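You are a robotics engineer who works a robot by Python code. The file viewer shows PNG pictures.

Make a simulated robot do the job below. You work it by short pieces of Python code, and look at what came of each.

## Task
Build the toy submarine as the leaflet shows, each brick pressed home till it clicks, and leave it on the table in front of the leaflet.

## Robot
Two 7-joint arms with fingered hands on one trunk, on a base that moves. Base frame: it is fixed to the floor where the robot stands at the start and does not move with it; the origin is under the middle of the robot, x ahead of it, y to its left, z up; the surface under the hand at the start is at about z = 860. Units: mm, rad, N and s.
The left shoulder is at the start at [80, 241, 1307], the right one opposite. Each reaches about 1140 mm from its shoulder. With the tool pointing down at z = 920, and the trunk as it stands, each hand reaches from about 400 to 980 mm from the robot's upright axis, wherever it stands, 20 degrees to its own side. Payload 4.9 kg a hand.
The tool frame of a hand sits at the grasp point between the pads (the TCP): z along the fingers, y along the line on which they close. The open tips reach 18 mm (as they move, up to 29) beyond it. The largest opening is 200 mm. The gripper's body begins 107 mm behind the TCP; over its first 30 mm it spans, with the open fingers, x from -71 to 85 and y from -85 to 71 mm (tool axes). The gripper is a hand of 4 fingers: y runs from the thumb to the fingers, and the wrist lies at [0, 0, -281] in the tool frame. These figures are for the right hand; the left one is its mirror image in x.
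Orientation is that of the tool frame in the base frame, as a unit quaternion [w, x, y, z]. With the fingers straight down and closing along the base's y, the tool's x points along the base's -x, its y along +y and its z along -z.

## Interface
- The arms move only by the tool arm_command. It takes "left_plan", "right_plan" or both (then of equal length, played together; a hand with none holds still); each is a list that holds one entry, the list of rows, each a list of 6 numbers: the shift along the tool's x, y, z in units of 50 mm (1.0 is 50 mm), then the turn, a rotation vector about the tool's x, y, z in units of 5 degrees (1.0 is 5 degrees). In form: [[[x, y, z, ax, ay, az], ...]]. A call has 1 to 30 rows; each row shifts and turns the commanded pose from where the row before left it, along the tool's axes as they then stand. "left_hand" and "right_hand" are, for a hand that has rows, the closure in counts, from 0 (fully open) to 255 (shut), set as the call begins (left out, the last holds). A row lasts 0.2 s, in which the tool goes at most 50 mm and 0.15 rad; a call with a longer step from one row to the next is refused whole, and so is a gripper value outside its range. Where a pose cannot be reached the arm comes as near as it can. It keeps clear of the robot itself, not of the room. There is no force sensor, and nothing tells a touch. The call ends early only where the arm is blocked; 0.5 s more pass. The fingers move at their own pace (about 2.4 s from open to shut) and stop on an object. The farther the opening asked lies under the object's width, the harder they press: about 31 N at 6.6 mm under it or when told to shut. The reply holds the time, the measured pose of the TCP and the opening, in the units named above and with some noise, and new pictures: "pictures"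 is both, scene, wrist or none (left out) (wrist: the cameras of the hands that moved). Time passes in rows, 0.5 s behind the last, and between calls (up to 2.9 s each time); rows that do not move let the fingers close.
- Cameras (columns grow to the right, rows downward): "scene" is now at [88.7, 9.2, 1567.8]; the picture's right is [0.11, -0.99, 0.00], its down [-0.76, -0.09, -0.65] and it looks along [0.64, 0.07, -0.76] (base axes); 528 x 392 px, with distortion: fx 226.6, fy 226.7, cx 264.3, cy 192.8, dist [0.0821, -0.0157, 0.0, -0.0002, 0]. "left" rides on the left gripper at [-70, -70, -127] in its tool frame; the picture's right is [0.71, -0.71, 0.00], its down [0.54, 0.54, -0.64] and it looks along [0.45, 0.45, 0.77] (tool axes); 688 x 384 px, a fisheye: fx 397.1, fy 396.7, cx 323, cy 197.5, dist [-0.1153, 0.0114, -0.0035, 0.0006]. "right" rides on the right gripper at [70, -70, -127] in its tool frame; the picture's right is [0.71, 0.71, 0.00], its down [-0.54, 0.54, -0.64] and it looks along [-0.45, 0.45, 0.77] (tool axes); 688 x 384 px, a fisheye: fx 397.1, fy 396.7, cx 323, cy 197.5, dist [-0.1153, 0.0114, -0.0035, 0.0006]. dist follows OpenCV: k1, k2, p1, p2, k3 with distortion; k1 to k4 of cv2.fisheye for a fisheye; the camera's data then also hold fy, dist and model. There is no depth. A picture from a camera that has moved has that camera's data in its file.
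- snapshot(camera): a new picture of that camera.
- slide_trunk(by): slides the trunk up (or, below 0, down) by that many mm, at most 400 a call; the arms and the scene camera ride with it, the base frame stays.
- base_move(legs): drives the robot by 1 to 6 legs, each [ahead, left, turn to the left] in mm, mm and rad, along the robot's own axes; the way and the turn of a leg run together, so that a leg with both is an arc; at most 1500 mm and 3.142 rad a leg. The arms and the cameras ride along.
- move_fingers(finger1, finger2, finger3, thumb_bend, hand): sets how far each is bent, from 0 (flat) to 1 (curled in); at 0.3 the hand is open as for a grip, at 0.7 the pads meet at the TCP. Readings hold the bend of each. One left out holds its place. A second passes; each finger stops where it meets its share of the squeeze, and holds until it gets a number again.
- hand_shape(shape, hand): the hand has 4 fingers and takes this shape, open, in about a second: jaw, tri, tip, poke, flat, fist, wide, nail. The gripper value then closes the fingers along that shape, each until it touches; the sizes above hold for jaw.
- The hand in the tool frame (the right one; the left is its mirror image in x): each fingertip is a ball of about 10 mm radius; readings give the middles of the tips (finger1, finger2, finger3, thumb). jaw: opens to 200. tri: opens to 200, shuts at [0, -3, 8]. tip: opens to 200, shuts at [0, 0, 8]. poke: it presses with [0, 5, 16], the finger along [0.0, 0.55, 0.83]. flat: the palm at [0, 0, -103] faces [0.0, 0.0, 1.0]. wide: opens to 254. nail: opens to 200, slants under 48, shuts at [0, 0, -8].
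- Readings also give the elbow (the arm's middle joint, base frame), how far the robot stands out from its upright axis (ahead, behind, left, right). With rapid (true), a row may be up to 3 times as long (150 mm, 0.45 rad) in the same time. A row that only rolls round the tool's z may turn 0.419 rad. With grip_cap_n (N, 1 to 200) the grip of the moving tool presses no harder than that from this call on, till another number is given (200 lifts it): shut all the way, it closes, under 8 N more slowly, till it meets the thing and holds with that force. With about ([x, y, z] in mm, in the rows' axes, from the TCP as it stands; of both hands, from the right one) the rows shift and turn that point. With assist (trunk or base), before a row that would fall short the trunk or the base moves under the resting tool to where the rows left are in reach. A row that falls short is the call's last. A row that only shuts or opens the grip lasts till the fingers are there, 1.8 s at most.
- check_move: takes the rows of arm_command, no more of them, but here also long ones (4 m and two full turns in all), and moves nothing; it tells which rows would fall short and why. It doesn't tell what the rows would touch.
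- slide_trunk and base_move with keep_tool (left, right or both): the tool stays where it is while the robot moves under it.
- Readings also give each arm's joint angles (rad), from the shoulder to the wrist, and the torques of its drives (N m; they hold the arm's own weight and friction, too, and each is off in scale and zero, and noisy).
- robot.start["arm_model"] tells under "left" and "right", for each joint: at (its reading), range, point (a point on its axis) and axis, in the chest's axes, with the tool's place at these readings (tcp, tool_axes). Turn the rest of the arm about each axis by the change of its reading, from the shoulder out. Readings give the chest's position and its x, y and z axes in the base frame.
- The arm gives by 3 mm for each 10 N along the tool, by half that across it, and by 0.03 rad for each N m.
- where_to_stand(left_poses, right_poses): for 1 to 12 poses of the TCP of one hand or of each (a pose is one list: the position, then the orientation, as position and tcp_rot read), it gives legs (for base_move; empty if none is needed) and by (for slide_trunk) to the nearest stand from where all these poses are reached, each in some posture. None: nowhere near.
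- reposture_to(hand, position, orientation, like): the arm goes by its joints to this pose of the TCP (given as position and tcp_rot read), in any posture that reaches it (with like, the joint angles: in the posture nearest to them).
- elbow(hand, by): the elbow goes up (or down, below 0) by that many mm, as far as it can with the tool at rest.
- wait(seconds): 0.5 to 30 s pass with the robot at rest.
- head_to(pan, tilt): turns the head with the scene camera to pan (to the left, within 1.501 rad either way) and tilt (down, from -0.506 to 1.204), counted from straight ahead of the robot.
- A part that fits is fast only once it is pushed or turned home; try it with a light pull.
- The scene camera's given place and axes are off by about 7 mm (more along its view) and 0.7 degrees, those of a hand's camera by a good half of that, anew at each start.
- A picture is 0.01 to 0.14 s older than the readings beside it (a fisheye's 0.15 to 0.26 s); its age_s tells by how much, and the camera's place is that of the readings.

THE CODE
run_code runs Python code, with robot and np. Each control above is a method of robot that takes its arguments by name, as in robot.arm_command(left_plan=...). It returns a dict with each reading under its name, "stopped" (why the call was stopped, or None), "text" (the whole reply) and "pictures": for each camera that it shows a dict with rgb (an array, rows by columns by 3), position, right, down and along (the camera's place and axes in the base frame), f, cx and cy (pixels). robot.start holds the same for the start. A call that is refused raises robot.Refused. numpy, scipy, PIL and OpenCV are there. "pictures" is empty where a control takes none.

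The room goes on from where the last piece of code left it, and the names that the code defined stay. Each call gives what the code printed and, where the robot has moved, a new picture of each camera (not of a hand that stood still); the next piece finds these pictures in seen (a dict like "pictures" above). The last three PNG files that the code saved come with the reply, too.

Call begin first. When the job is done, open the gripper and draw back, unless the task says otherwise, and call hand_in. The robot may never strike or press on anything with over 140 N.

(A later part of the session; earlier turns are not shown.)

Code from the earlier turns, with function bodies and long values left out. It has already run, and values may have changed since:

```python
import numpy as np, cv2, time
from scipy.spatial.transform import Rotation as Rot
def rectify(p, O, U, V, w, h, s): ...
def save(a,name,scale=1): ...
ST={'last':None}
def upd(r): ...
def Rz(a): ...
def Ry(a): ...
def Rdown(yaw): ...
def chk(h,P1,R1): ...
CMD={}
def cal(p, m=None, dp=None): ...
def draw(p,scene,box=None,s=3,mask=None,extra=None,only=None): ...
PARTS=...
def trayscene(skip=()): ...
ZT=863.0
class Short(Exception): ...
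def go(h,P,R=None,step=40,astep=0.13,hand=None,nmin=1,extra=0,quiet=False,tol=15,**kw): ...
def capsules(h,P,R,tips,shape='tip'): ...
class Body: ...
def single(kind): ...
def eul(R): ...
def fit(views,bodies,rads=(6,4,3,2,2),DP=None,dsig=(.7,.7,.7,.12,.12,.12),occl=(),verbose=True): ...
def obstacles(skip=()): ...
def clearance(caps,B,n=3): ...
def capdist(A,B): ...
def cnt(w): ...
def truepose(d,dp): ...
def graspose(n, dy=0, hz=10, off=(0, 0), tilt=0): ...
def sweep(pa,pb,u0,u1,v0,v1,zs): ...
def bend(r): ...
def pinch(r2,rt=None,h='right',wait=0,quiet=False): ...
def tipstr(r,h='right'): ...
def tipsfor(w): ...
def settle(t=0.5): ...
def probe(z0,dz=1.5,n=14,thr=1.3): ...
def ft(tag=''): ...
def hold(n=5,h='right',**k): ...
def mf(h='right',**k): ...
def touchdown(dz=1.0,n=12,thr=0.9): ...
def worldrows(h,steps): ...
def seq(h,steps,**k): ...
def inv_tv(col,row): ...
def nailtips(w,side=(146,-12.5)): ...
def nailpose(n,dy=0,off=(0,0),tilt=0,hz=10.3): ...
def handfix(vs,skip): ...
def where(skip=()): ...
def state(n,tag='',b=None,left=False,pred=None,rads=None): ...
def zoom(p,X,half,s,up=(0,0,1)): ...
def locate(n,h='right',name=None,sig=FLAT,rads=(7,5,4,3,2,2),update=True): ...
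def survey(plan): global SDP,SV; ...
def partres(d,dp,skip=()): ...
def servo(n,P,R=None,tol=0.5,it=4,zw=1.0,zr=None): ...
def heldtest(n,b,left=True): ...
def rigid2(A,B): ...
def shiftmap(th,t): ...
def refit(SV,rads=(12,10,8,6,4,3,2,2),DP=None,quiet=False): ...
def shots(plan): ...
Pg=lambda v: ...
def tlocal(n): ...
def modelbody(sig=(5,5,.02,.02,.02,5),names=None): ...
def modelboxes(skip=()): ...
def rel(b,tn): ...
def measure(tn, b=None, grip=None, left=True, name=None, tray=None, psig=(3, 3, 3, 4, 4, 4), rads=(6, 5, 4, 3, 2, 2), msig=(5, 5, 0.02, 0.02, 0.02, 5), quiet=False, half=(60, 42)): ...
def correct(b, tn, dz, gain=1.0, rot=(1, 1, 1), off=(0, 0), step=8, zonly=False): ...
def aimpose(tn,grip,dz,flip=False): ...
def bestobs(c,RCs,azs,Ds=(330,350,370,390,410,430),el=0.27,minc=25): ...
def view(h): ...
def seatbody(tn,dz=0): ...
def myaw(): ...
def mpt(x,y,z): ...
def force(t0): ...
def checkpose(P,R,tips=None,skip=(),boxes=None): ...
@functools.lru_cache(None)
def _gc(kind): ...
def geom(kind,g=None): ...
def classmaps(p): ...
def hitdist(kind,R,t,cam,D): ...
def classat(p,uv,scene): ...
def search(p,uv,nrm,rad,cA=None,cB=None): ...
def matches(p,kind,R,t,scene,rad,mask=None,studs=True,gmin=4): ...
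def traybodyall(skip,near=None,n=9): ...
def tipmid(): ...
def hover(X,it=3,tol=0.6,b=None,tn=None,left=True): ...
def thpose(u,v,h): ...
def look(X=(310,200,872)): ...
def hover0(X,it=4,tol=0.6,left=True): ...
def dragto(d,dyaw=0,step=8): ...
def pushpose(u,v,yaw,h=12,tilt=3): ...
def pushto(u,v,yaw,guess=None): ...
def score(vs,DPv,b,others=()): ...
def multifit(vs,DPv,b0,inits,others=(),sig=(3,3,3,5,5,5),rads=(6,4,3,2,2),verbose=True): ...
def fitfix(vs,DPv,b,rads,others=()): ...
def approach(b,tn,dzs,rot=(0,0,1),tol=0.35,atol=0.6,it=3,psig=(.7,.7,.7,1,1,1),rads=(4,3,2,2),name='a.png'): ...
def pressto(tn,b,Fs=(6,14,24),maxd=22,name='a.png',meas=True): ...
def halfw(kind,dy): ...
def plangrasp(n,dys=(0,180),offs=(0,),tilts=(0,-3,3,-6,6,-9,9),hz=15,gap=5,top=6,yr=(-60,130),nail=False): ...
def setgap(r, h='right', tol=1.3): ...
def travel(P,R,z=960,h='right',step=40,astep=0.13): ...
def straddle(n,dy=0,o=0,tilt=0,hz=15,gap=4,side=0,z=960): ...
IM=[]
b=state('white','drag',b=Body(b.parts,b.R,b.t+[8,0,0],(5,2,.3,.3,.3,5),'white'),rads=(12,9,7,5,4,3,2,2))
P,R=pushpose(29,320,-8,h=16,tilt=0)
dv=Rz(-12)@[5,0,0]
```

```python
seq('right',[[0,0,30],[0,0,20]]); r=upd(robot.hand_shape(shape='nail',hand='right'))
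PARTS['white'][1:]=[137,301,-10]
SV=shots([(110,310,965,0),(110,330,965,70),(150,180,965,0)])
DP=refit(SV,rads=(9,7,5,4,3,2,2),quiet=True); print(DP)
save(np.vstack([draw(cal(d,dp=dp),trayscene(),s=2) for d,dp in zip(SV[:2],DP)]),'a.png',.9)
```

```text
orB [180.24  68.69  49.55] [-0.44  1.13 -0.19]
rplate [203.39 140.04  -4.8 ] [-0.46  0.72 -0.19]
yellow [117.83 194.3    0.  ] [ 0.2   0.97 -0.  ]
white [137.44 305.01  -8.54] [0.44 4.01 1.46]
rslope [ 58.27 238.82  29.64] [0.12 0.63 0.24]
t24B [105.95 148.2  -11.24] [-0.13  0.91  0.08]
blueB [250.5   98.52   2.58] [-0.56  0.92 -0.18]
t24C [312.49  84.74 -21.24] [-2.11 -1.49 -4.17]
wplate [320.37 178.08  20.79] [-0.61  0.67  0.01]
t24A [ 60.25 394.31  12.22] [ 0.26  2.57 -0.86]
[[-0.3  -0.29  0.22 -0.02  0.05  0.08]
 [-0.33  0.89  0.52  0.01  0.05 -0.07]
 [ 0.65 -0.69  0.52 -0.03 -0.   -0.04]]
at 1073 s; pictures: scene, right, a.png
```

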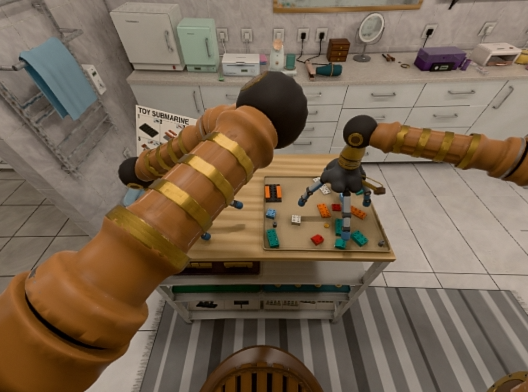

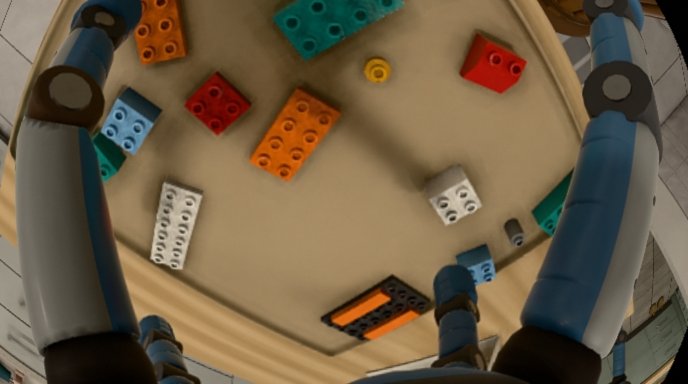

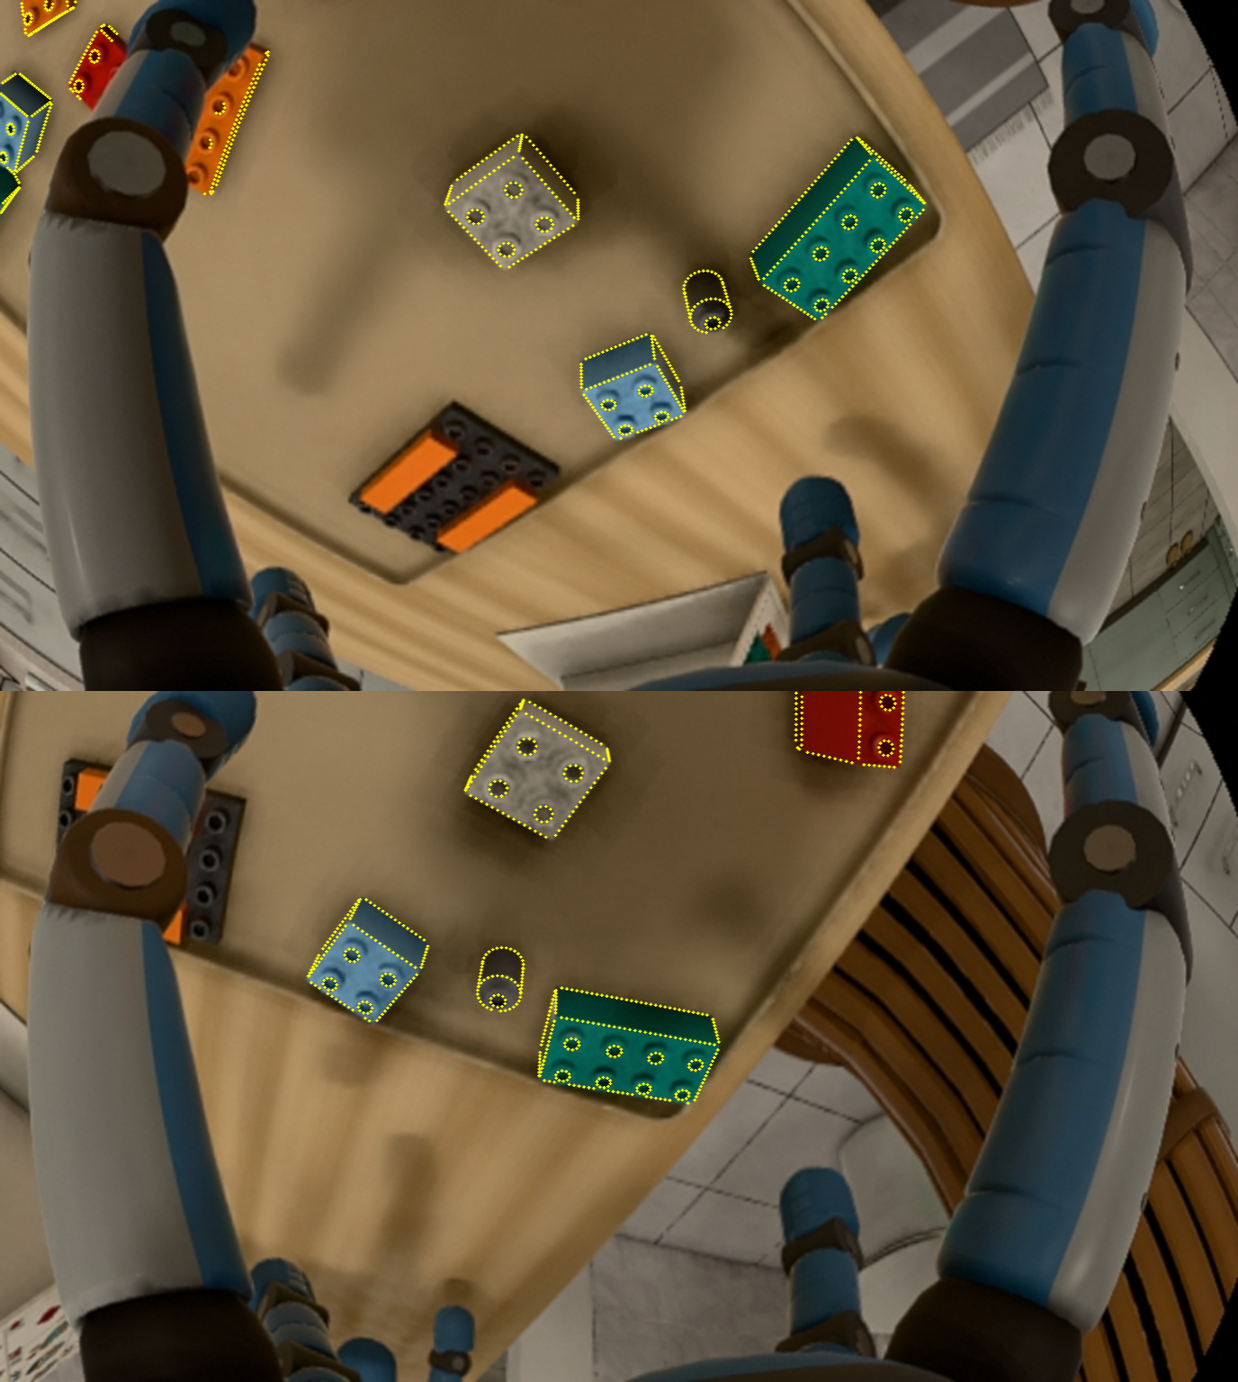

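```python
hold(15,hand=cnt(6)); ft()
R=Rdown(-8.5); dv=Rz(-8.5)@[1,0,0]; P=np.array([137.4,305,ZT+15-8])-dv*31
travel(P+[-3,0,35],R); servo(None,P+[0,0,25],R,it=2); servo(None,P,R,it=2)
seq('right',[dv*5]*12); seq('right',[-dv*4+[0,0,3],[0,0,15],[0,0,20],dv*28]); hold(10,hand=cnt(42)); settle(); ft()
PARTS['white'][1:3]=[137.4+54*dv[0],305+54*dv[1]]
locate('white',rads=(10,8,6,4,3,2,2),name='a.png')
P,R=nailpose('white',0,hz=10)
RCs=[capsules('right',P+[0,0,dz],R,nailtips(42)) for dz in (0,40)]
Po,Ro=bestobs(P+[0,0,10],RCs,(25,30,35,40,45),Ds=(330,350,370,390,410,430),el=.25)
```

```text
1079.8 nail 6.3 [0.0, 0.74, 0.0, 0.64] [[145.5, -0.4, -12.8], [0.3, 12.6, -8.3], [-146.2, -0.5, -13.1], [-0.1, -12.1, -6.9]]
servo 1 true-P [0.27 0.11 1.09] [1.2, 18.92, 16.56, 0.97] misfit {}
servo 1 true-P [-0.64  0.44 -1.08] [1.35, 18.63, 16.35, 1.78] misfit {}
 1093.2 nail 41.9 [0.0, 0.67, 0.0, 0.56] [[145.5, -0.4, -12.8], [0.1, 30.9, -8.6], [-146.2, -0.5, -13.1], [-0.9, -30.1, -7.3]]
fit {('r0', 'white'): (88, 0.29), ('r0', 'tray'): (401, 0.15)}
white at [190.6  298.11 865.5 ] [-0.   -0.   -8.63] moved [-0.2   1.1  -0.09] | hand -cmd [ 3.68  2.63 -3.43] dp [ 0.12  0.33 -0.81 -0.02  0.01  0.02]
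Traceback (most recent call last):
  File "code135", line 9, in <module>
    Po,Ro=bestobs(P+[0,0,10],RCs,(25,30,35,40,45),Ds=(330,350,370,390,410,430),el=.25)
          ~~~~~~~^^^^^^^^^^^^^^^^^^^^^^^^^^^^^^^^^^^^^^^^^^^^^^^^^^^^^^^^^^^^^^^^^^^^^
  File "code77", line 8, in bestobs
    raise Exception('no pose')
Exception: no pose
at 1093 s; pictures: scene, right, a.png
```

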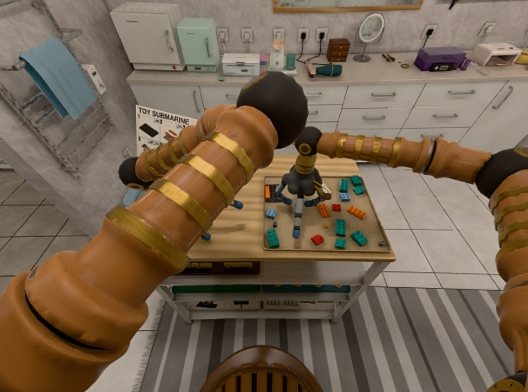

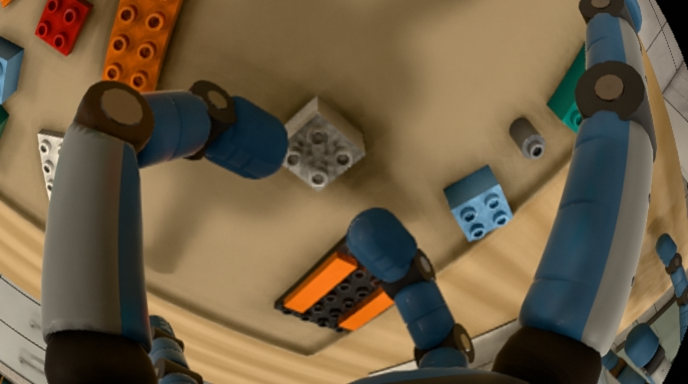

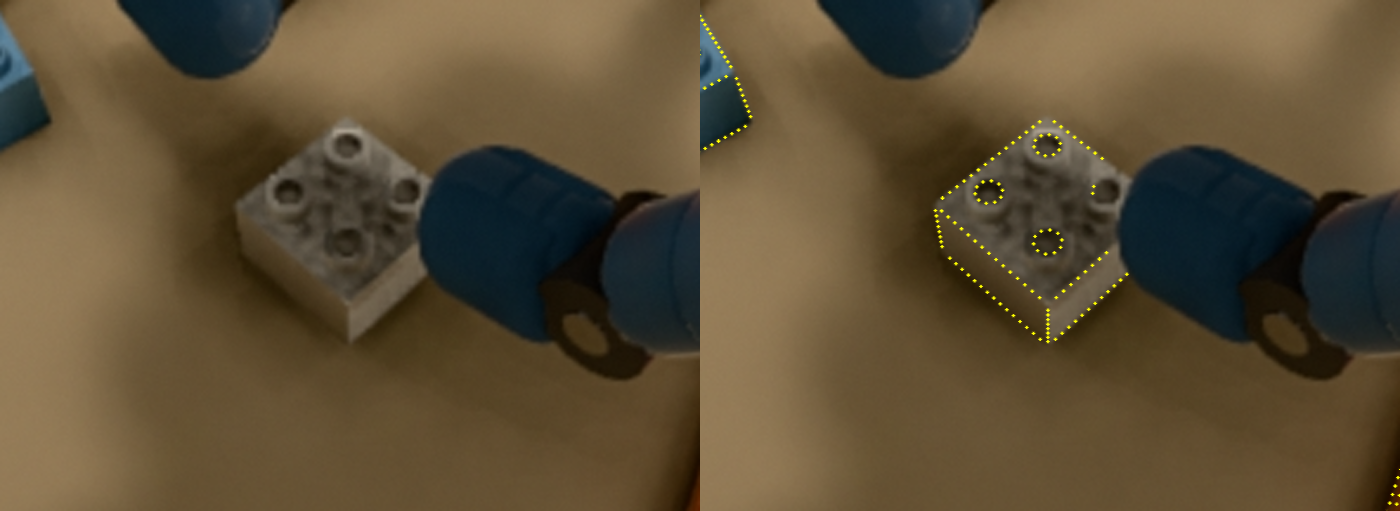

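```python
Po,Ro=bestobs(P+[0,0,10],RCs,(30,35,40,45,50,55),Ds=(350,370,390,410,430,450),el=.29)
go('left',CMD['left'][0]+[-30,0,25],quiet=True); go('left',Po+[0,0,15],Ro,quiet=True); go('left',Po,Ro,quiet=True)
print(checkpose(P,R,skip=['white'],boxes=modelboxes()))
servo('white',P+[0,0,16],R,it=2); servo('white',P+[0,0,2.5],R,it=3); touchdown(dz=1,thr=0.5); settle()
IM=[]; b=state('white','down',left=True); save(IM[-1],'a.png')
```

```text
obs 50 390 42 67.4 886
Traceback (most recent call last):
  File "code136", line 2, in <module>
    go('left',CMD['left'][0]+[-30,0,25],quiet=True); go('left',Po+[0,0,15],Ro,quiet=True); go('left',Po,Ro,quiet=True)
                                                     ~~^^^^^^^^^^^^^^^^^^^^^^^^^^^^^^^^^^
Short: left hand would fall short: row 4 (row 4: the arm would meet the robot's body; short by 7.0 mm and 0.0 rad; another posture of the arm reaches the last pose; with assist the robot looks for a place from which the rows are in reach)
left fingertips at the last pose, as now bent (base frame): [[590.0, 253.0, 900.0], [632.0, 130.0, 986.0], [778.0, 181.0, 987.0], [737.0, 303.0, 901.0]]
at 1094 s; pictures: scene, left
```

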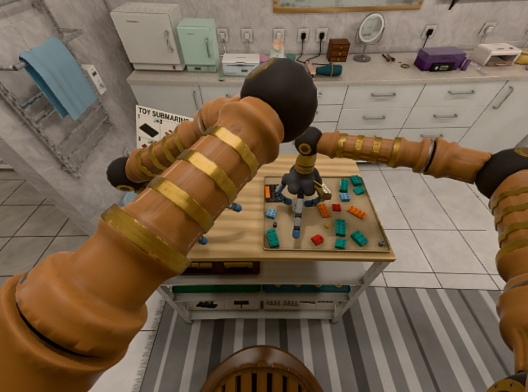

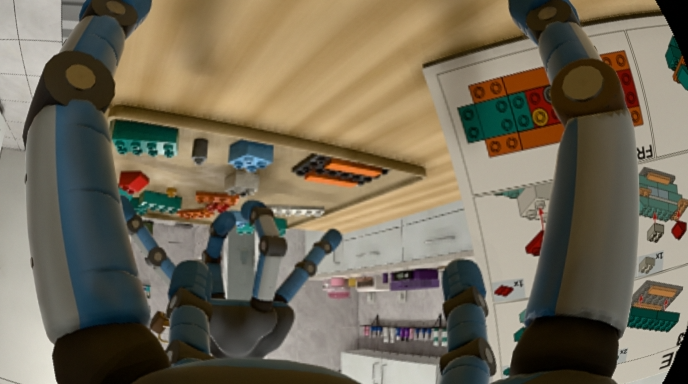

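```python
P0,R0_=CMD['left']; Rm=R0_@Rot.from_rotvec(Rot.from_matrix(R0_.T@Ro).as_rotvec()*.6).as_matrix()
try: go('left',P0+(Po+[0,0,8]-P0)*.6,Rm)
except Short as e: print(e)
print(checkpose(P,R,skip=['white'],boxes=modelboxes()))
servo('white',P+[0,0,16],R,it=2); servo('white',P+[0,0,2.5],R,it=3); touchdown(dz=1,thr=0.5); settle()
IM=[]; b=state('white','down',left=True); save(IM[-1],'a.png')
```

```text
left at [ 80.22 523.28 953.3 ] err [0.24 0.57 0.95] aerr [ 0.46 -0.37 -0.11] w 199.9
([(15.5, 'rimN', 'f1'), (16.6, 'blueA', 'f2'), (20.6, 'orA', 'th')], 87)
servo 1 true-P [ 0.19 -0.35  0.15] [1.2, 21.38, 17.35, 0.49] misfit {}
servo 2 true-P [0.   0.2  0.21] [1.44, 20.99, 17.25, 0.85] misfit {}
touchdown after 4 dT [0.11 0.28 1.2  0.26]
down part [190.55 298.08   0.09] [ 0.03 -0.49 -8.62] in tool [-0.11 -1.02  0.37] tips [-0.7 31.3 -8.5] [ -0.9 -30.1  -7.3] side 145.5 ball h [8.97 7.75] J [20.71, 15.98]
at 1104 s; pictures: scene, right, left, a.png
```

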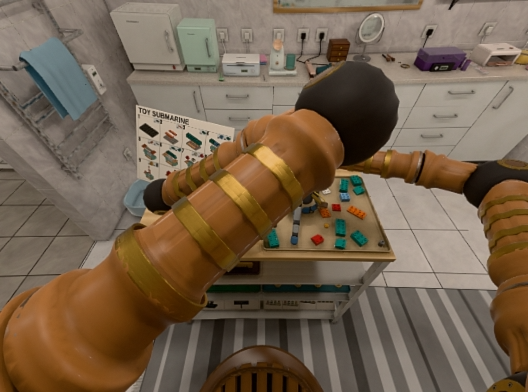

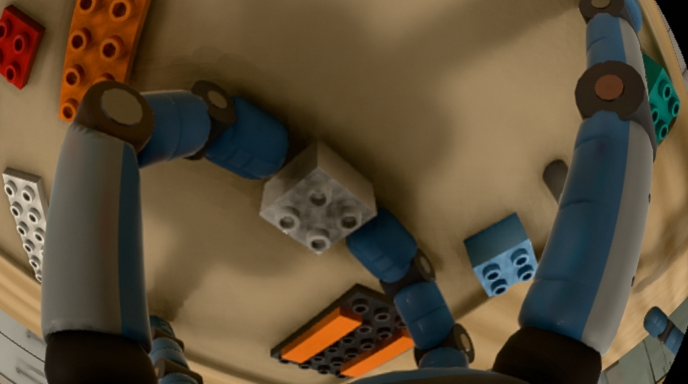

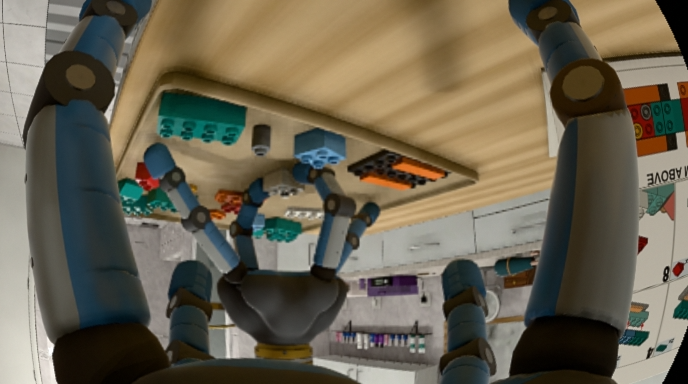

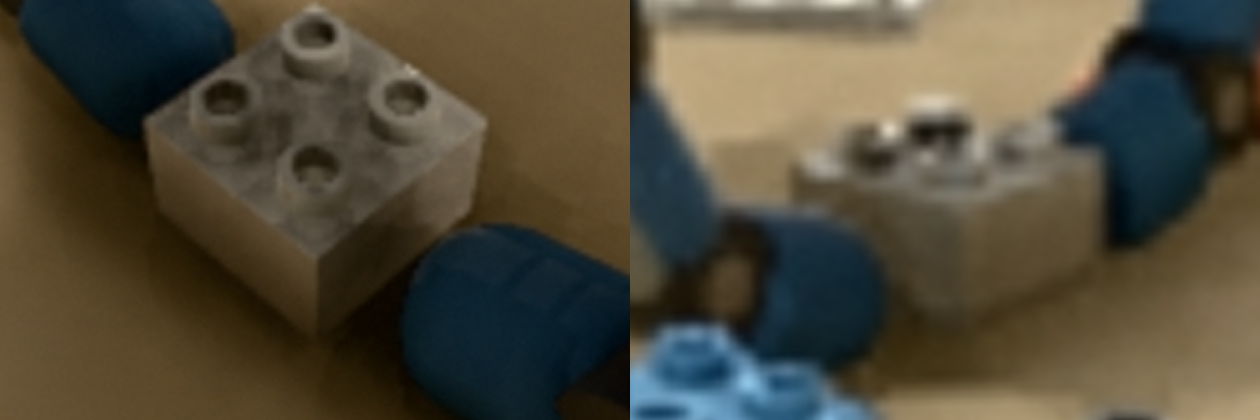

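```python
def heldfit(n,tag,left=False,kind=None,lift=None,g0=None):
    # try both cases: the part is still on the floor, or it rides with the hand
    vs=[view('right')]+([view('left')] if left else []); DPv=handfix(vs,[n]); Pt,Rt=truepose(vs[0],DPv[0])
    k,u,v,y=PARTS[n]; g=g0 or ST['g0']; tH=Pt+Rt@g[0]; RH=Rt@g[1]; tF=np.array([u,v,ZT]); best=None; oth=trayscene([n])
    L=np.linalg.norm(tH-tF); m=int(min(6,max(1,np.ceil(L/3.5))))
    for s in list(np.linspace(0,1,m+1))+[1+3/max(L,3)]:
        bb=Body(single(k),RH,tF+(tH-tF)*s,(3,3,3,5,5,5),n); fitfix(vs,DPv,bb,(6,4,3,2,2),oth); sc=score(vs,DPv,bb,oth)
        if best is None or sc>best[0]: best=(sc,bb)
    b=best[1]; b.grip=((b.t-Pt)@Rt,Rt.T@b.R); d=vs[0]; r=ST['last']
    print(tag,'t %.1f'%r['time_s'],'score %.0f'%best[0],'part',b.t-[0,0,ZT],eul(b.R),'in tool',b.grip[0],'tips',d['tips'][1],d['tips'][3],'side',d['tips'][0][[0,2]],'w',r['right_width'],'J',r['right_joint torques'][1:3])
    IM.append(np.hstack([zoom(cal(d,dp=dp),b.t+[0,0,8],(45,30),7) for d,dp in zip(vs,DPv)])); ST['st']=(vs,DPv,b); return b
ST['g0']=b.grip
seq('right',[[0,0,0]]*5+[[0,0,4],[0,0,4],[0,0,4]],hand=255,grip_cap_n=5); settle()
b=heldfit('white','lifted',left=True); save(IM[-1],'a.png')
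```

```text
lifted t 1106.3 score 69 part [190.51 298.11  12.  ] [ 7.13  0.96 -9.03] in tool [0.17 0.   0.5 ] tips [ 0.7 19.3 -7.8] [  0.3 -21.1  -6.9] side [121.5   4.1] w 19.9 J [21.11, 17.17]
at 1106 s; pictures: scene, right, a.png
```

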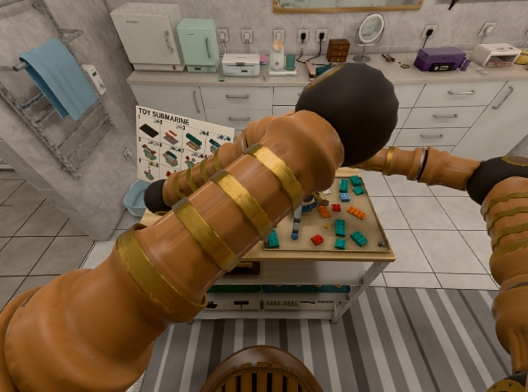

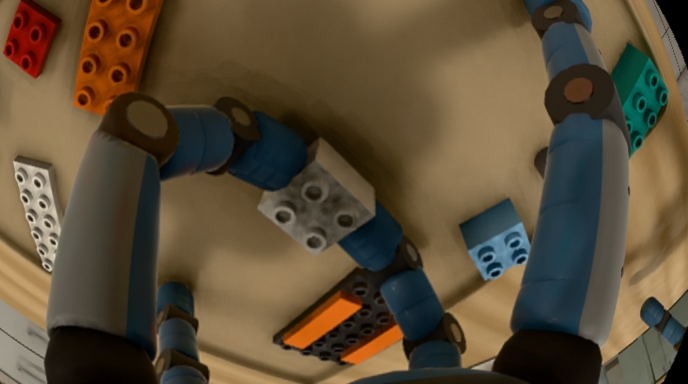

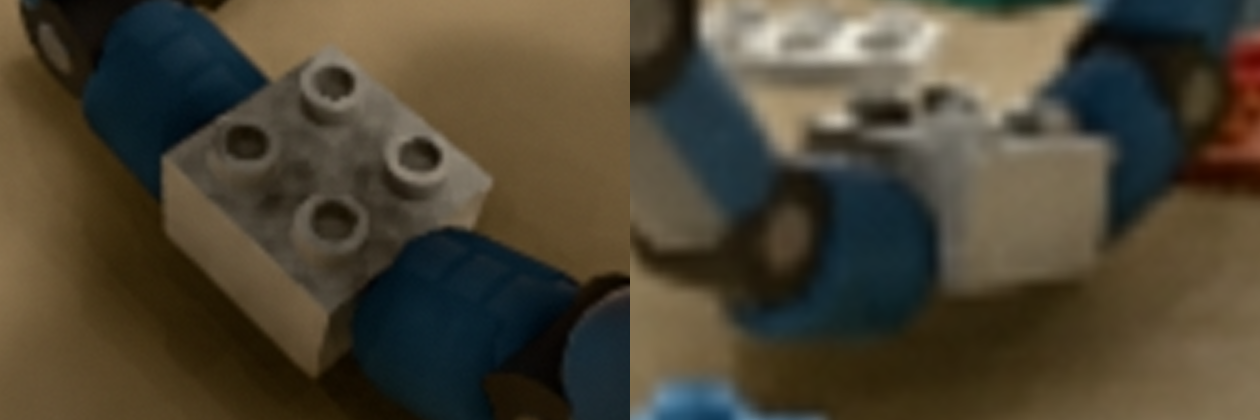

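```python
IM=[]
for t in (2,4,6):
    ST['g0']=b.grip; settle(t); b=heldfit('white','wait',left=True)
save(np.vstack(IM),'a.png',.8)
```

```text
wait t 1108.3 score 49 part [186.51 297.55  15.48] [ 6.46 10.18 -7.58] in tool [ 4.12 -1.18 -2.95] tips [ 0.  19.9 -7.3] [  0.  -22.6  -7. ] side [121.    4.2] w 19.7 J [21.0, 17.41]
wait t 1112.3 score 74 part [190.43 297.21  13.86] [ 3.3  12.67 -7.7 ] in tool [ 0.19 -0.91 -1.34] tips [ 0.  19.9 -7.3] [  0.  -22.6  -7. ] side [121.    4.2] w 19.8 J [21.11, 17.32]
wait t 1118.3 score 8 part [190.55 297.78  17.94] [ 6.27 13.01 -7.22] in tool [ 0.17 -0.35 -5.43] tips [ 0.6  8.  -8.3] [-0.4 -8.5 -8.5] side [121.    4.2] w 0.1 J [20.99, 17.09]
at 1118 s; pictures: scene, right, a.png
```

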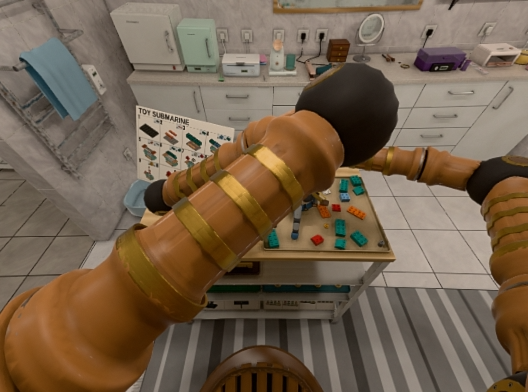

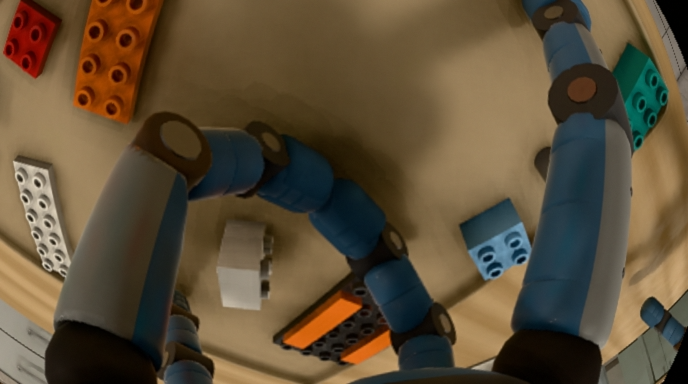

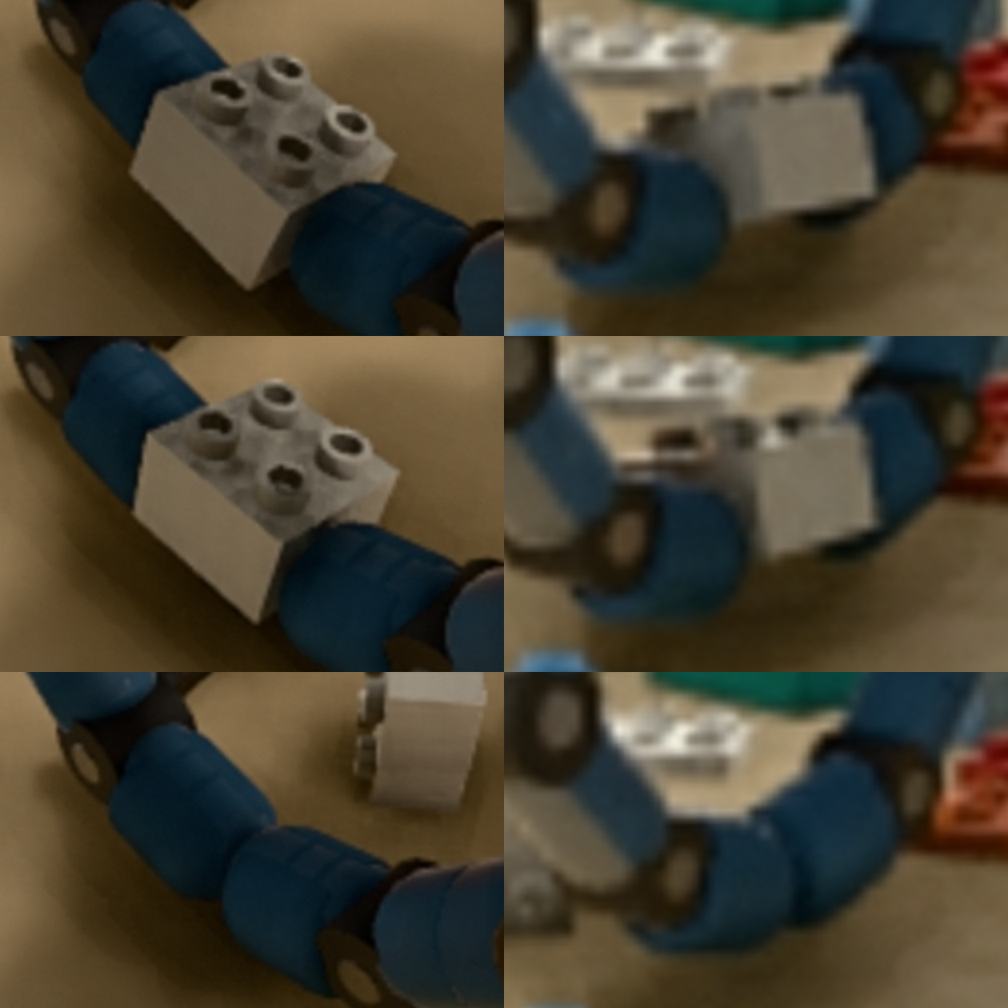

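```python
del PARTS['white']
seq('right',[[0,0,20],[0,0,30]],grip_cap_n=200,hand=cnt(70)); SV=shots([(245,270,935,-8),(255,280,935,50)])
DP=handfix(SV,[]); p=cal(SV[0],dp=DP[0]); q=cal(SV[1],dp=DP[1])
save(np.hstack([rectify(x,[320,340,ZT+31.6],[0,-1,0],[-1,0,0],120,120,6) for x in (p,q)]),'a.png')
```

```text
at 1123 s; pictures: scene, right, a.png
```

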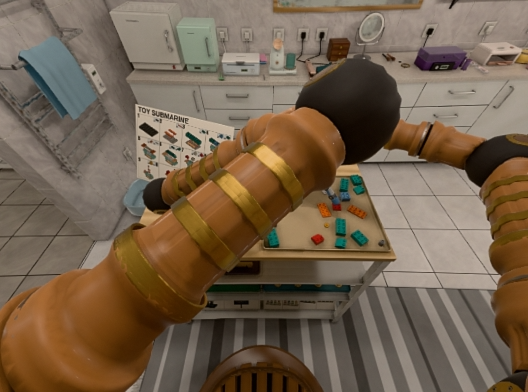

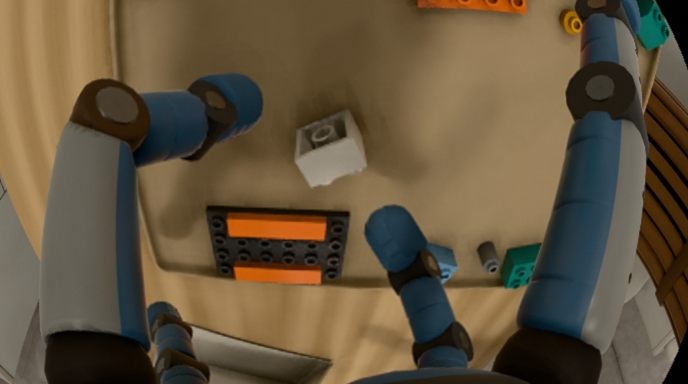

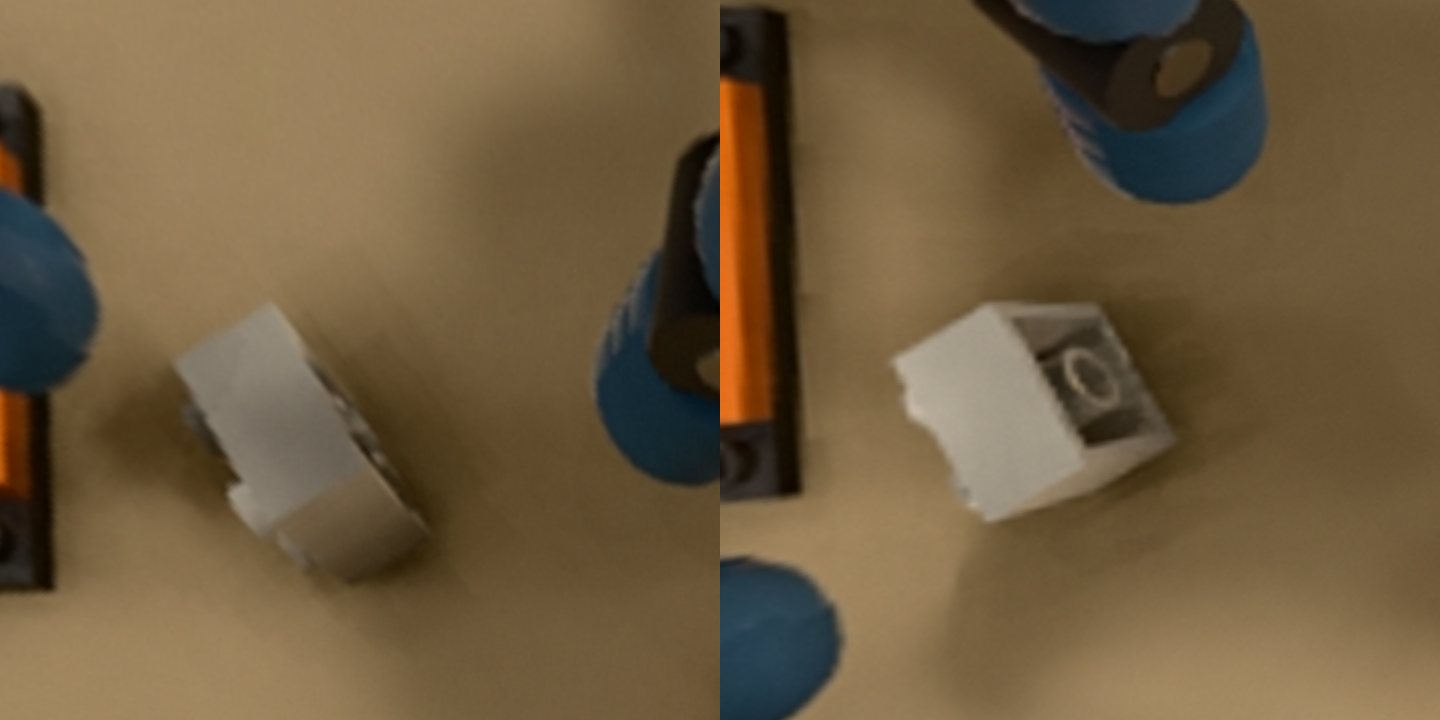

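```python
zb=np.array([-0.52,0.855,0]); zb/=np.linalg.norm(zb); xb=np.array([zb[1],-zb[0],0]); Rb=np.array([xb,np.cross(zb,xb),zb]).T
wb=Body(single('w22'),Rb,[256.2,287,ZT+15.8],(3,3,.2,.5,.5,5),'white')
DP=fit(SV,[wb,traybodyall([])],(6,4,3,2,2),DP=DP); print(wb.t,wb.R[:,2])
c=wb.t+wb.R[:,2]*9.6; yw=np.degrees(np.arctan2(wb.R[1,2],wb.R[0,2]))-180; print(c,yw)
seq('right',[[0,0,25]]); go('left',CMD['left'][0]+[20,70,10],quiet=True)
r=upd(robot.hand_shape(shape='tip',hand='right')); mf(finger1=0,finger3=0,finger2=bend(31),thumb_bend=bend(31)); settle(1); t=setgap(31)
for tl in (0,3,-3):
    R=Rdown(yw)@Ry(tl); P=np.array([c[0],c[1],ZT+12])-R@[0,0,8]; print(tl,checkpose(P,R,boxes=modelboxes()))
print(chk('right',P+[0,0,50],R)[:200])
```

```text
fit {('r0', 'white'): (81, 0.67), ('r0', 'tray'): (356, 0.68), ('r1', 'white'): (95, 0.26), ('r1', 'tray'): (168, 0.18)}
[256.21 286.67 881.34] [-0.51  0.86  0.  ]
[251.34 294.94 881.36] -59.509840617108466
gap [0.0, 0.62, 0.07, 0.61] f2 [0.0, 30.6, 7.7] th [-0.1, -31.7, 8.1]
0 ([(8.9, 'wplate', 'f3'), (9.8, 'blueA', 'f1'), (18.9, 'rimL', 'f1')], 101)
3 ([(1.6, 'wplate', 'f3'), (15.6, 'blueA', 'f1'), (26.8, 'rimL', 'f1')], 100)
-3 ([(4.6, 'blueA', 'f1'), (10.9, 'rimL', 'f1'), (16.1, 'wplate', 'f3')], 103)
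every row is in reach
right fingertips at the last pose, as now bent (base frame): [[784.0, 134.0, 945.0], [839.0, -11.0, 927.0], [832.0, -152.0, 952.0], [778.0, -21.0, 927.0]]
at 1132 s; pictures: scene, right, left
```

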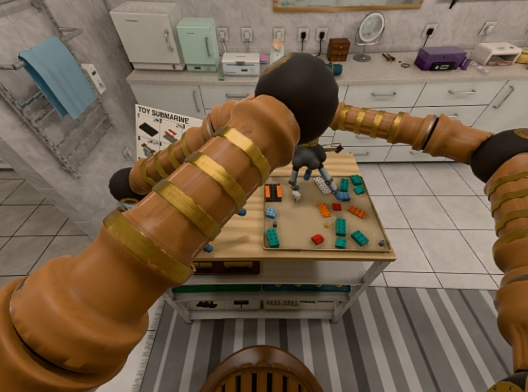

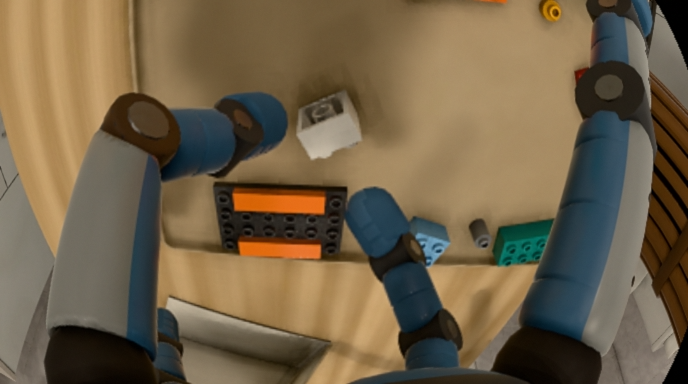

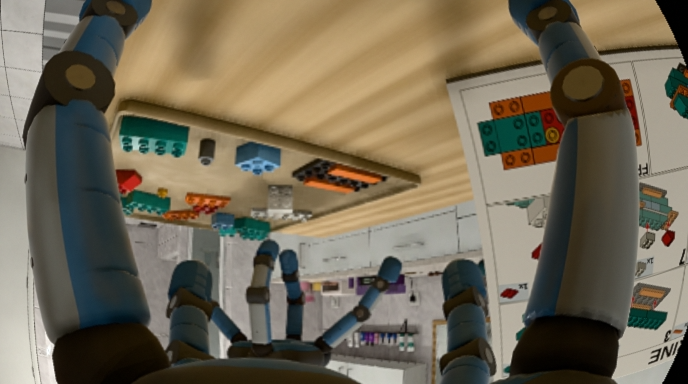

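```python
R=Rdown(yw); P=np.array([c[0],c[1],ZT+13])-R@[0,-.5,8]
travel(P+[-3,0,40],R); servo(None,P+[0,0,32],R,it=2); servo(None,P,R,it=3)
def track(b,tag,left=False,inits=((0,0,0),),sig=(2,2,2,4,4,4)):
    vs=[view('right')]+([view('left')] if left else []); DPv=handfix(vs,[b.name]); Pt,Rt=truepose(vs[0],DPv[0]); best=None; oth=trayscene([b.name])
    cand=[(b.R,b.t+np.array(x,float)) for x in inits]+([(Rt@b.grip[1],Pt+Rt@b.grip[0])] if hasattr(b,'grip') else [])
    for R_,t_ in cand:
        bb=Body(b.parts,R_,t_,sig,b.name); fitfix(vs,DPv,bb,(6,4,3,2,2),oth); sc=score(vs,DPv,bb,oth)
        if best is None or sc>best[0]: best=(sc,bb)
    o=b; b=best[1]; b.grip=((b.t-Pt)@Rt,Rt.T@b.R); d=vs[0]; r=ST['last']; tl=ST.get('R0g')
    rot=np.degrees(Rot.from_matrix(b.grip[1]@tl.T).as_rotvec()) if tl is not None else 0
    print(tag,'t %.1f'%r['time_s'],'sc %.0f'%best[0],'z %.1f'%(b.t[2]-ZT),'in tool',b.grip[0],'rot',rot,'tips',d['tips'][1][1:],d['tips'][3][1:],'ball h %.1f'%((Pt+d['tips']@Rt.T)[[1,3],2]-ZT).mean(),'J',r['right_joint torques'][1:3])
    IM.append(np.hstack([zoom(cal(d,dp=dp),b.t+b.R[:,2]*8,(45,30),5) for d,dp in zip(vs,DPv)])); ST['st']=(vs,DPv,b); return b
IM=[]; ST['R0g']=None; b=track(wb,'open'); ST['R0g']=b.grip[1]
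pinch(26,26,quiet=True); pinch(21.5,21.5,quiet=True); b=track(b,'pinch')
for i in range(4):
    seq('right',[[0,0,2.5]]); b=track(b,'up%d'%i)
save(np.vstack([np.hstack(IM[:3]),np.hstack(IM[3:])]),'a.png')
```

```text
servo 1 true-P [-0.17 -0.43  0.28] [1.0, 22.99, 17.25, 0.37] misfit {}
servo 2 true-P [-0.3  -0.2  -0.97] [1.12, 22.62, 17.15, 0.46] misfit {}
open t 1141.0 sc 52 z 16.9 in tool [-9.09 -0.9   3.1 ] rot 0 tips [30.6  7.7] [-31.7   8.1] ball h 12.1 J [22.62, 17.15]
pinch t 1143.0 sc 49 z 17.5 in tool [-8.75 -1.89  3.7 ] rot [ 1.1  -0.09  0.3 ] tips [23.8  8.6] [-24.3   8.1] ball h 12.8 J [21.54, 15.82]
up0 t 1143.6 sc 47 z 17.9 in tool [-8.55 -2.13  5.1 ] rot [1.35 0.02 0.53] tips [23.8  8.6] [-24.3   8.1] ball h 14.7 J [21.62, 15.72]
up1 t 1144.3 sc 44 z 19.5 in tool [-8.71 -3.12  6.59] rot [ 2.39 -0.01  1.02] tips [23.8  8.6] [-24.3   8.1] ball h 17.8 J [21.55, 15.77]
up2 t 1144.8 sc 40 z 19.7 in tool [-8.42 -3.08  8.42] rot [2.08 0.05 0.73] tips [23.8  8.6] [-24.3   8.1] ball h 19.8 J [21.77, 15.76]
up3 t 1145.5 sc 40 z 19.6 in tool [-8.17 -2.83 12.01] rot [1.12 0.16 0.23] tips [23.8  8.6] [-24.3   8.1] ball h 23.3 J [21.86, 15.77]
at 1145 s; pictures: scene, right, a.png
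```

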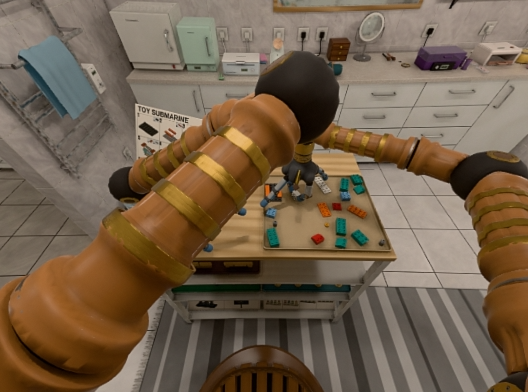

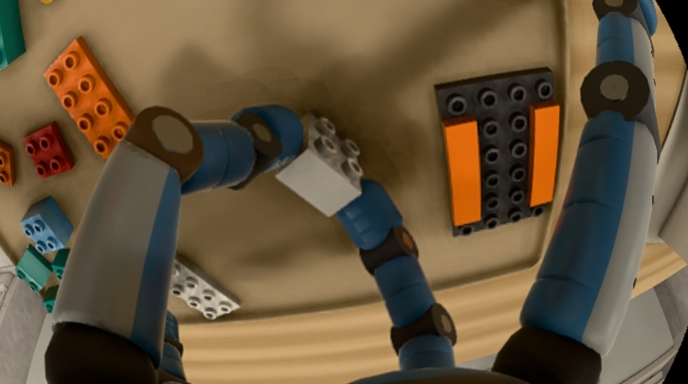

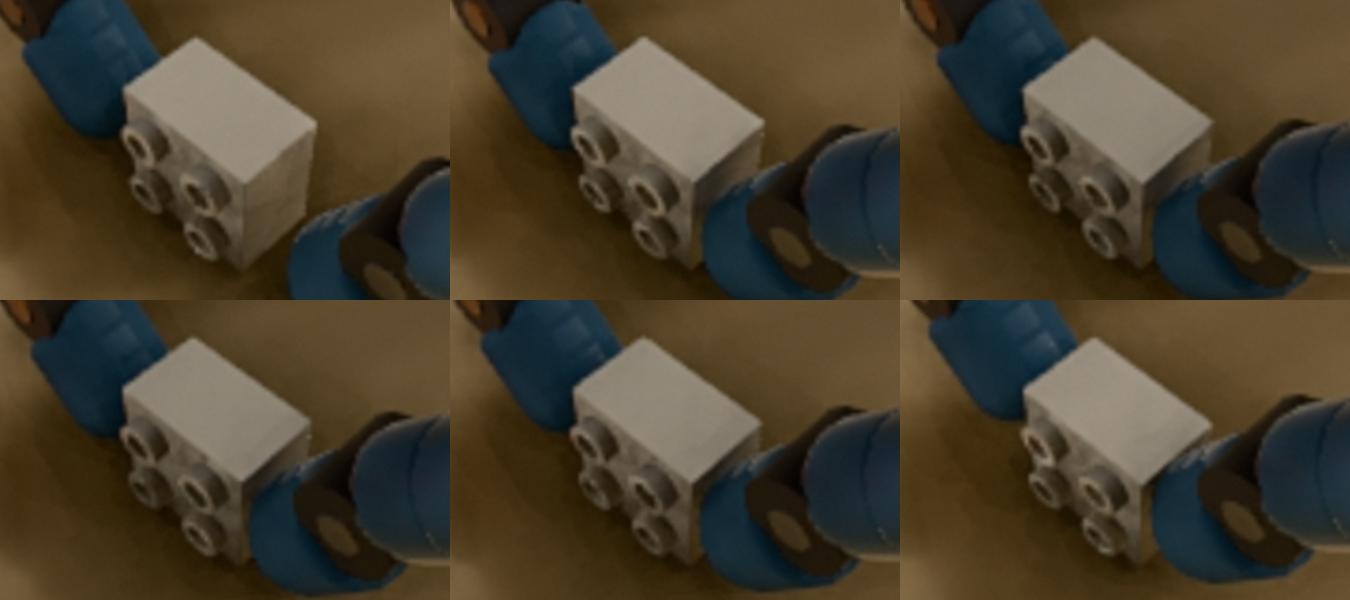

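```python
setgap(31); seq('right',[[0,0,15],[0,0,30],[0,0,30]]); settle()
for bb in (0.75,0.8,0.85,0.9,1.0):
    mf(finger2=bb,thumb_bend=0.3); settle(1); print(bb,tipstr(ST['last']))
mf(finger2=.3); settle(1)
for bb in (0.75,0.8,0.9,1.0):
    mf(thumb_bend=bb); settle(1); print(bb,tipstr(ST['last']))
r=upd(robot.hand_shape(shape='nail',hand='right'))
for w in (70,60,52,46,34):
    hold(10 if w==70 else 3,hand=cnt(w)); ft(w)
mf(finger1=0,finger3=0); ft('side')
mf(finger2=0.70,thumb_bend=0.59); ft('num'); settle(1); ft()
```

```text
gap [0.0, 0.61, 0.07, 0.61] f2 [0.6, 31.9, 9.1] th [-0.1, -32.0, 7.8]
0.75 [0.0, 0.75, 0.07, 0.31] f2 [-0.6, -1.6, -0.3] th [-0.3, -115.1, 6.9]
0.8 [0.0, 0.8, 0.07, 0.31] f2 [-0.3, -9.8, -10.9] th [-0.3, -115.1, 6.9]
0.85 [0.0, 0.85, 0.07, 0.31] f2 [-0.7, -17.3, -20.9] th [-0.3, -115.1, 6.9]
0.9 [0.0, 0.9, 0.07, 0.3] f2 [0.0, -22.1, -32.9] th [-0.1, -109.9, 8.0]
1.0 [0.0, 1.0, 0.07, 0.06] f2 [-0.2, -26.5, -56.7] th [-0.1, -109.9, 8.0]
0.75 [0.0, 0.3, 0.07, 0.76] f2 [-0.7, 110.0, 8.9] th [0.1, 0.9, 1.5]
0.8 [0.0, 0.3, 0.07, 0.8] f2 [-0.7, 110.0, 8.9] th [0.3, 9.8, -6.8]
0.9 [0.0, 0.3, 0.07, 0.9] f2 [-0.7, 110.0, 8.9] th [-0.1, 24.7, -26.8]
1.0 [0.0, 0.3, 0.07, 1.0] f2 [-0.7, 110.0, 8.9] th [0.3, 33.9, -51.4]
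70 1174.8 nail 70.5 [0.0, 0.56, 0.0, 0.55] [[146.0, 0.3, -12.7], [-0.2, 44.6, 7.4], [-145.5, 0.1, -12.4], [-0.4, -44.1, 6.6]]
60 1176.3 nail 59.7 [0.0, 0.6, 0.0, 0.53] [[139.9, 0.6, -7.5], [-0.9, 39.2, 0.8], [-145.5, 0.1, -12.4], [0.4, -40.3, 0.2]]
52 1178.2 nail 52.4 [0.0, 0.63, 0.0, 0.54] [[139.9, 0.6, -7.5], [-0.4, 36.0, -5.3], [-144.0, -0.1, -10.2], [-0.4, -34.7, -4.9]]
46 1179.3 nail 47.1 [0.0, 0.66, 0.0, 0.55] [[143.9, 0.7, -11.5], [0.3, 33.4, -7.8], [-142.7, 0.5, -9.9], [-0.4, -32.4, -7.7]]
34 1180.5 nail 34.9 [0.0, 0.69, 0.0, 0.58] [[141.8, 0.2, -10.7], [-0.1, 27.4, -7.8], [-145.1, 0.5, -14.1], [-0.1, -26.9, -7.8]]
side 1181.8 fingers 139.8 [0.0, 0.69, 0.0, 0.58] [[151.9, 0.6, -19.2], [-0.1, 27.4, -7.8], [-148.8, -0.1, -15.7], [-0.1, -26.9, -7.8]]
num 1183.1 fingers 130.4 [0.0, 0.76, 0.0, 0.6] [[142.7, -0.2, -11.9], [0.2, -0.1, -6.4], [-148.8, -0.1, -15.7], [0.6, -26.5, -1.7]]
 1184.1 fingers 127.2 [0.05, 0.73, 0.0, 0.6] [[140.4, -0.2, -9.7], [0.5, 3.7, 2.3], [-148.8, -0.1, -15.7], [0.2, -25.8, -1.7]]
at 1184 s; pictures: scene, right
```

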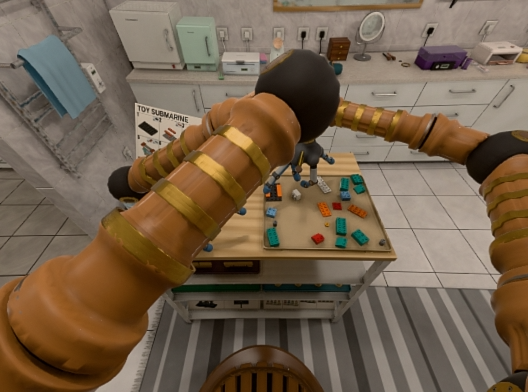

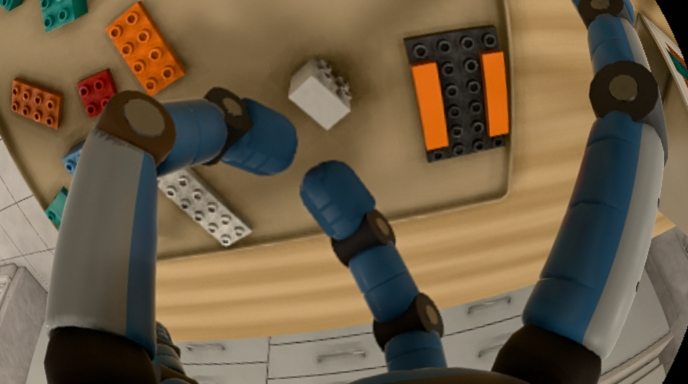

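```python
r=upd(robot.hand_shape(shape='tip',hand='right')); mf(finger1=0,finger3=0,finger2=bend(30),thumb_bend=bend(30)); settle(1)
SV=[view('right')]; DP=handfix(SV,[]); wb=Body(single('w22'),wb.R,wb.t,(3,3,.1,.2,.2,5),'white'); DP=fit(SV,[wb,traybodyall([])],(6,4,3,2,2),DP=DP); print(wb.t,wb.R[:,2])
pinch(9,9,wait=1)
zb=wb.R[:,2]*[1,1,0]; c=wb.t+zb*9.6; yw=np.degrees(np.arctan2(zb[1],zb[0]))-180; R=Rdown(yw); P=np.array([c[0],c[1],ZT+27+8])+zb*28
print(checkpose(P,R,boxes=modelboxes()))
go('right',P+[-3,0,25],R,quiet=True); servo(None,P+[0,0,18],R,it=2); servo(None,P,R,it=2)
seq('right',[-zb*5,-zb*7,-zb*8,-zb*5]); seq('right',[zb*3+[0,0,5],[0,0,25]]); setgap(31)
PARTS['white']=['w22',c[0]-zb[0]*25.5,c[1]-zb[1]*25.5,yw]
d=view('right'); save(draw(cal(d,dp=handfix([d],['white'])[0]),trayscene(),s=2),'a.png')
```

```text
fit {('r0', 'white'): (102, 0.41), ('r0', 'tray'): (567, 0.16)}
[255.97 286.65 881.35] [-0.51  0.86  0.  ]
pinch 9 9 [0.08, 0.7, 0.0, 0.7] f2 [0.6, 9.9, 8.7] th [0.1, -10.1, 7.7] [0.9, 22.91, 17.55, -0.82]
([(21.4, 'blueA', 'f1'), (21.9, 'MtileR', 'f2'), (22.6, 'Mblack', 'f2')], 85)
servo 1 true-P [-0.23  1.3   0.71] [1.21, 22.66, 17.64, 0.22] misfit {}
servo 1 true-P [-0.96 -0.83 -0.14] [1.23, 22.58, 17.36, 0.62] misfit {}
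gap [0.09, 0.62, 0.0, 0.61] f2 [-0.2, 29.8, 8.9] th [0.2, -31.8, 8.5]
at 1199 s; pictures: scene, right, a.png
```

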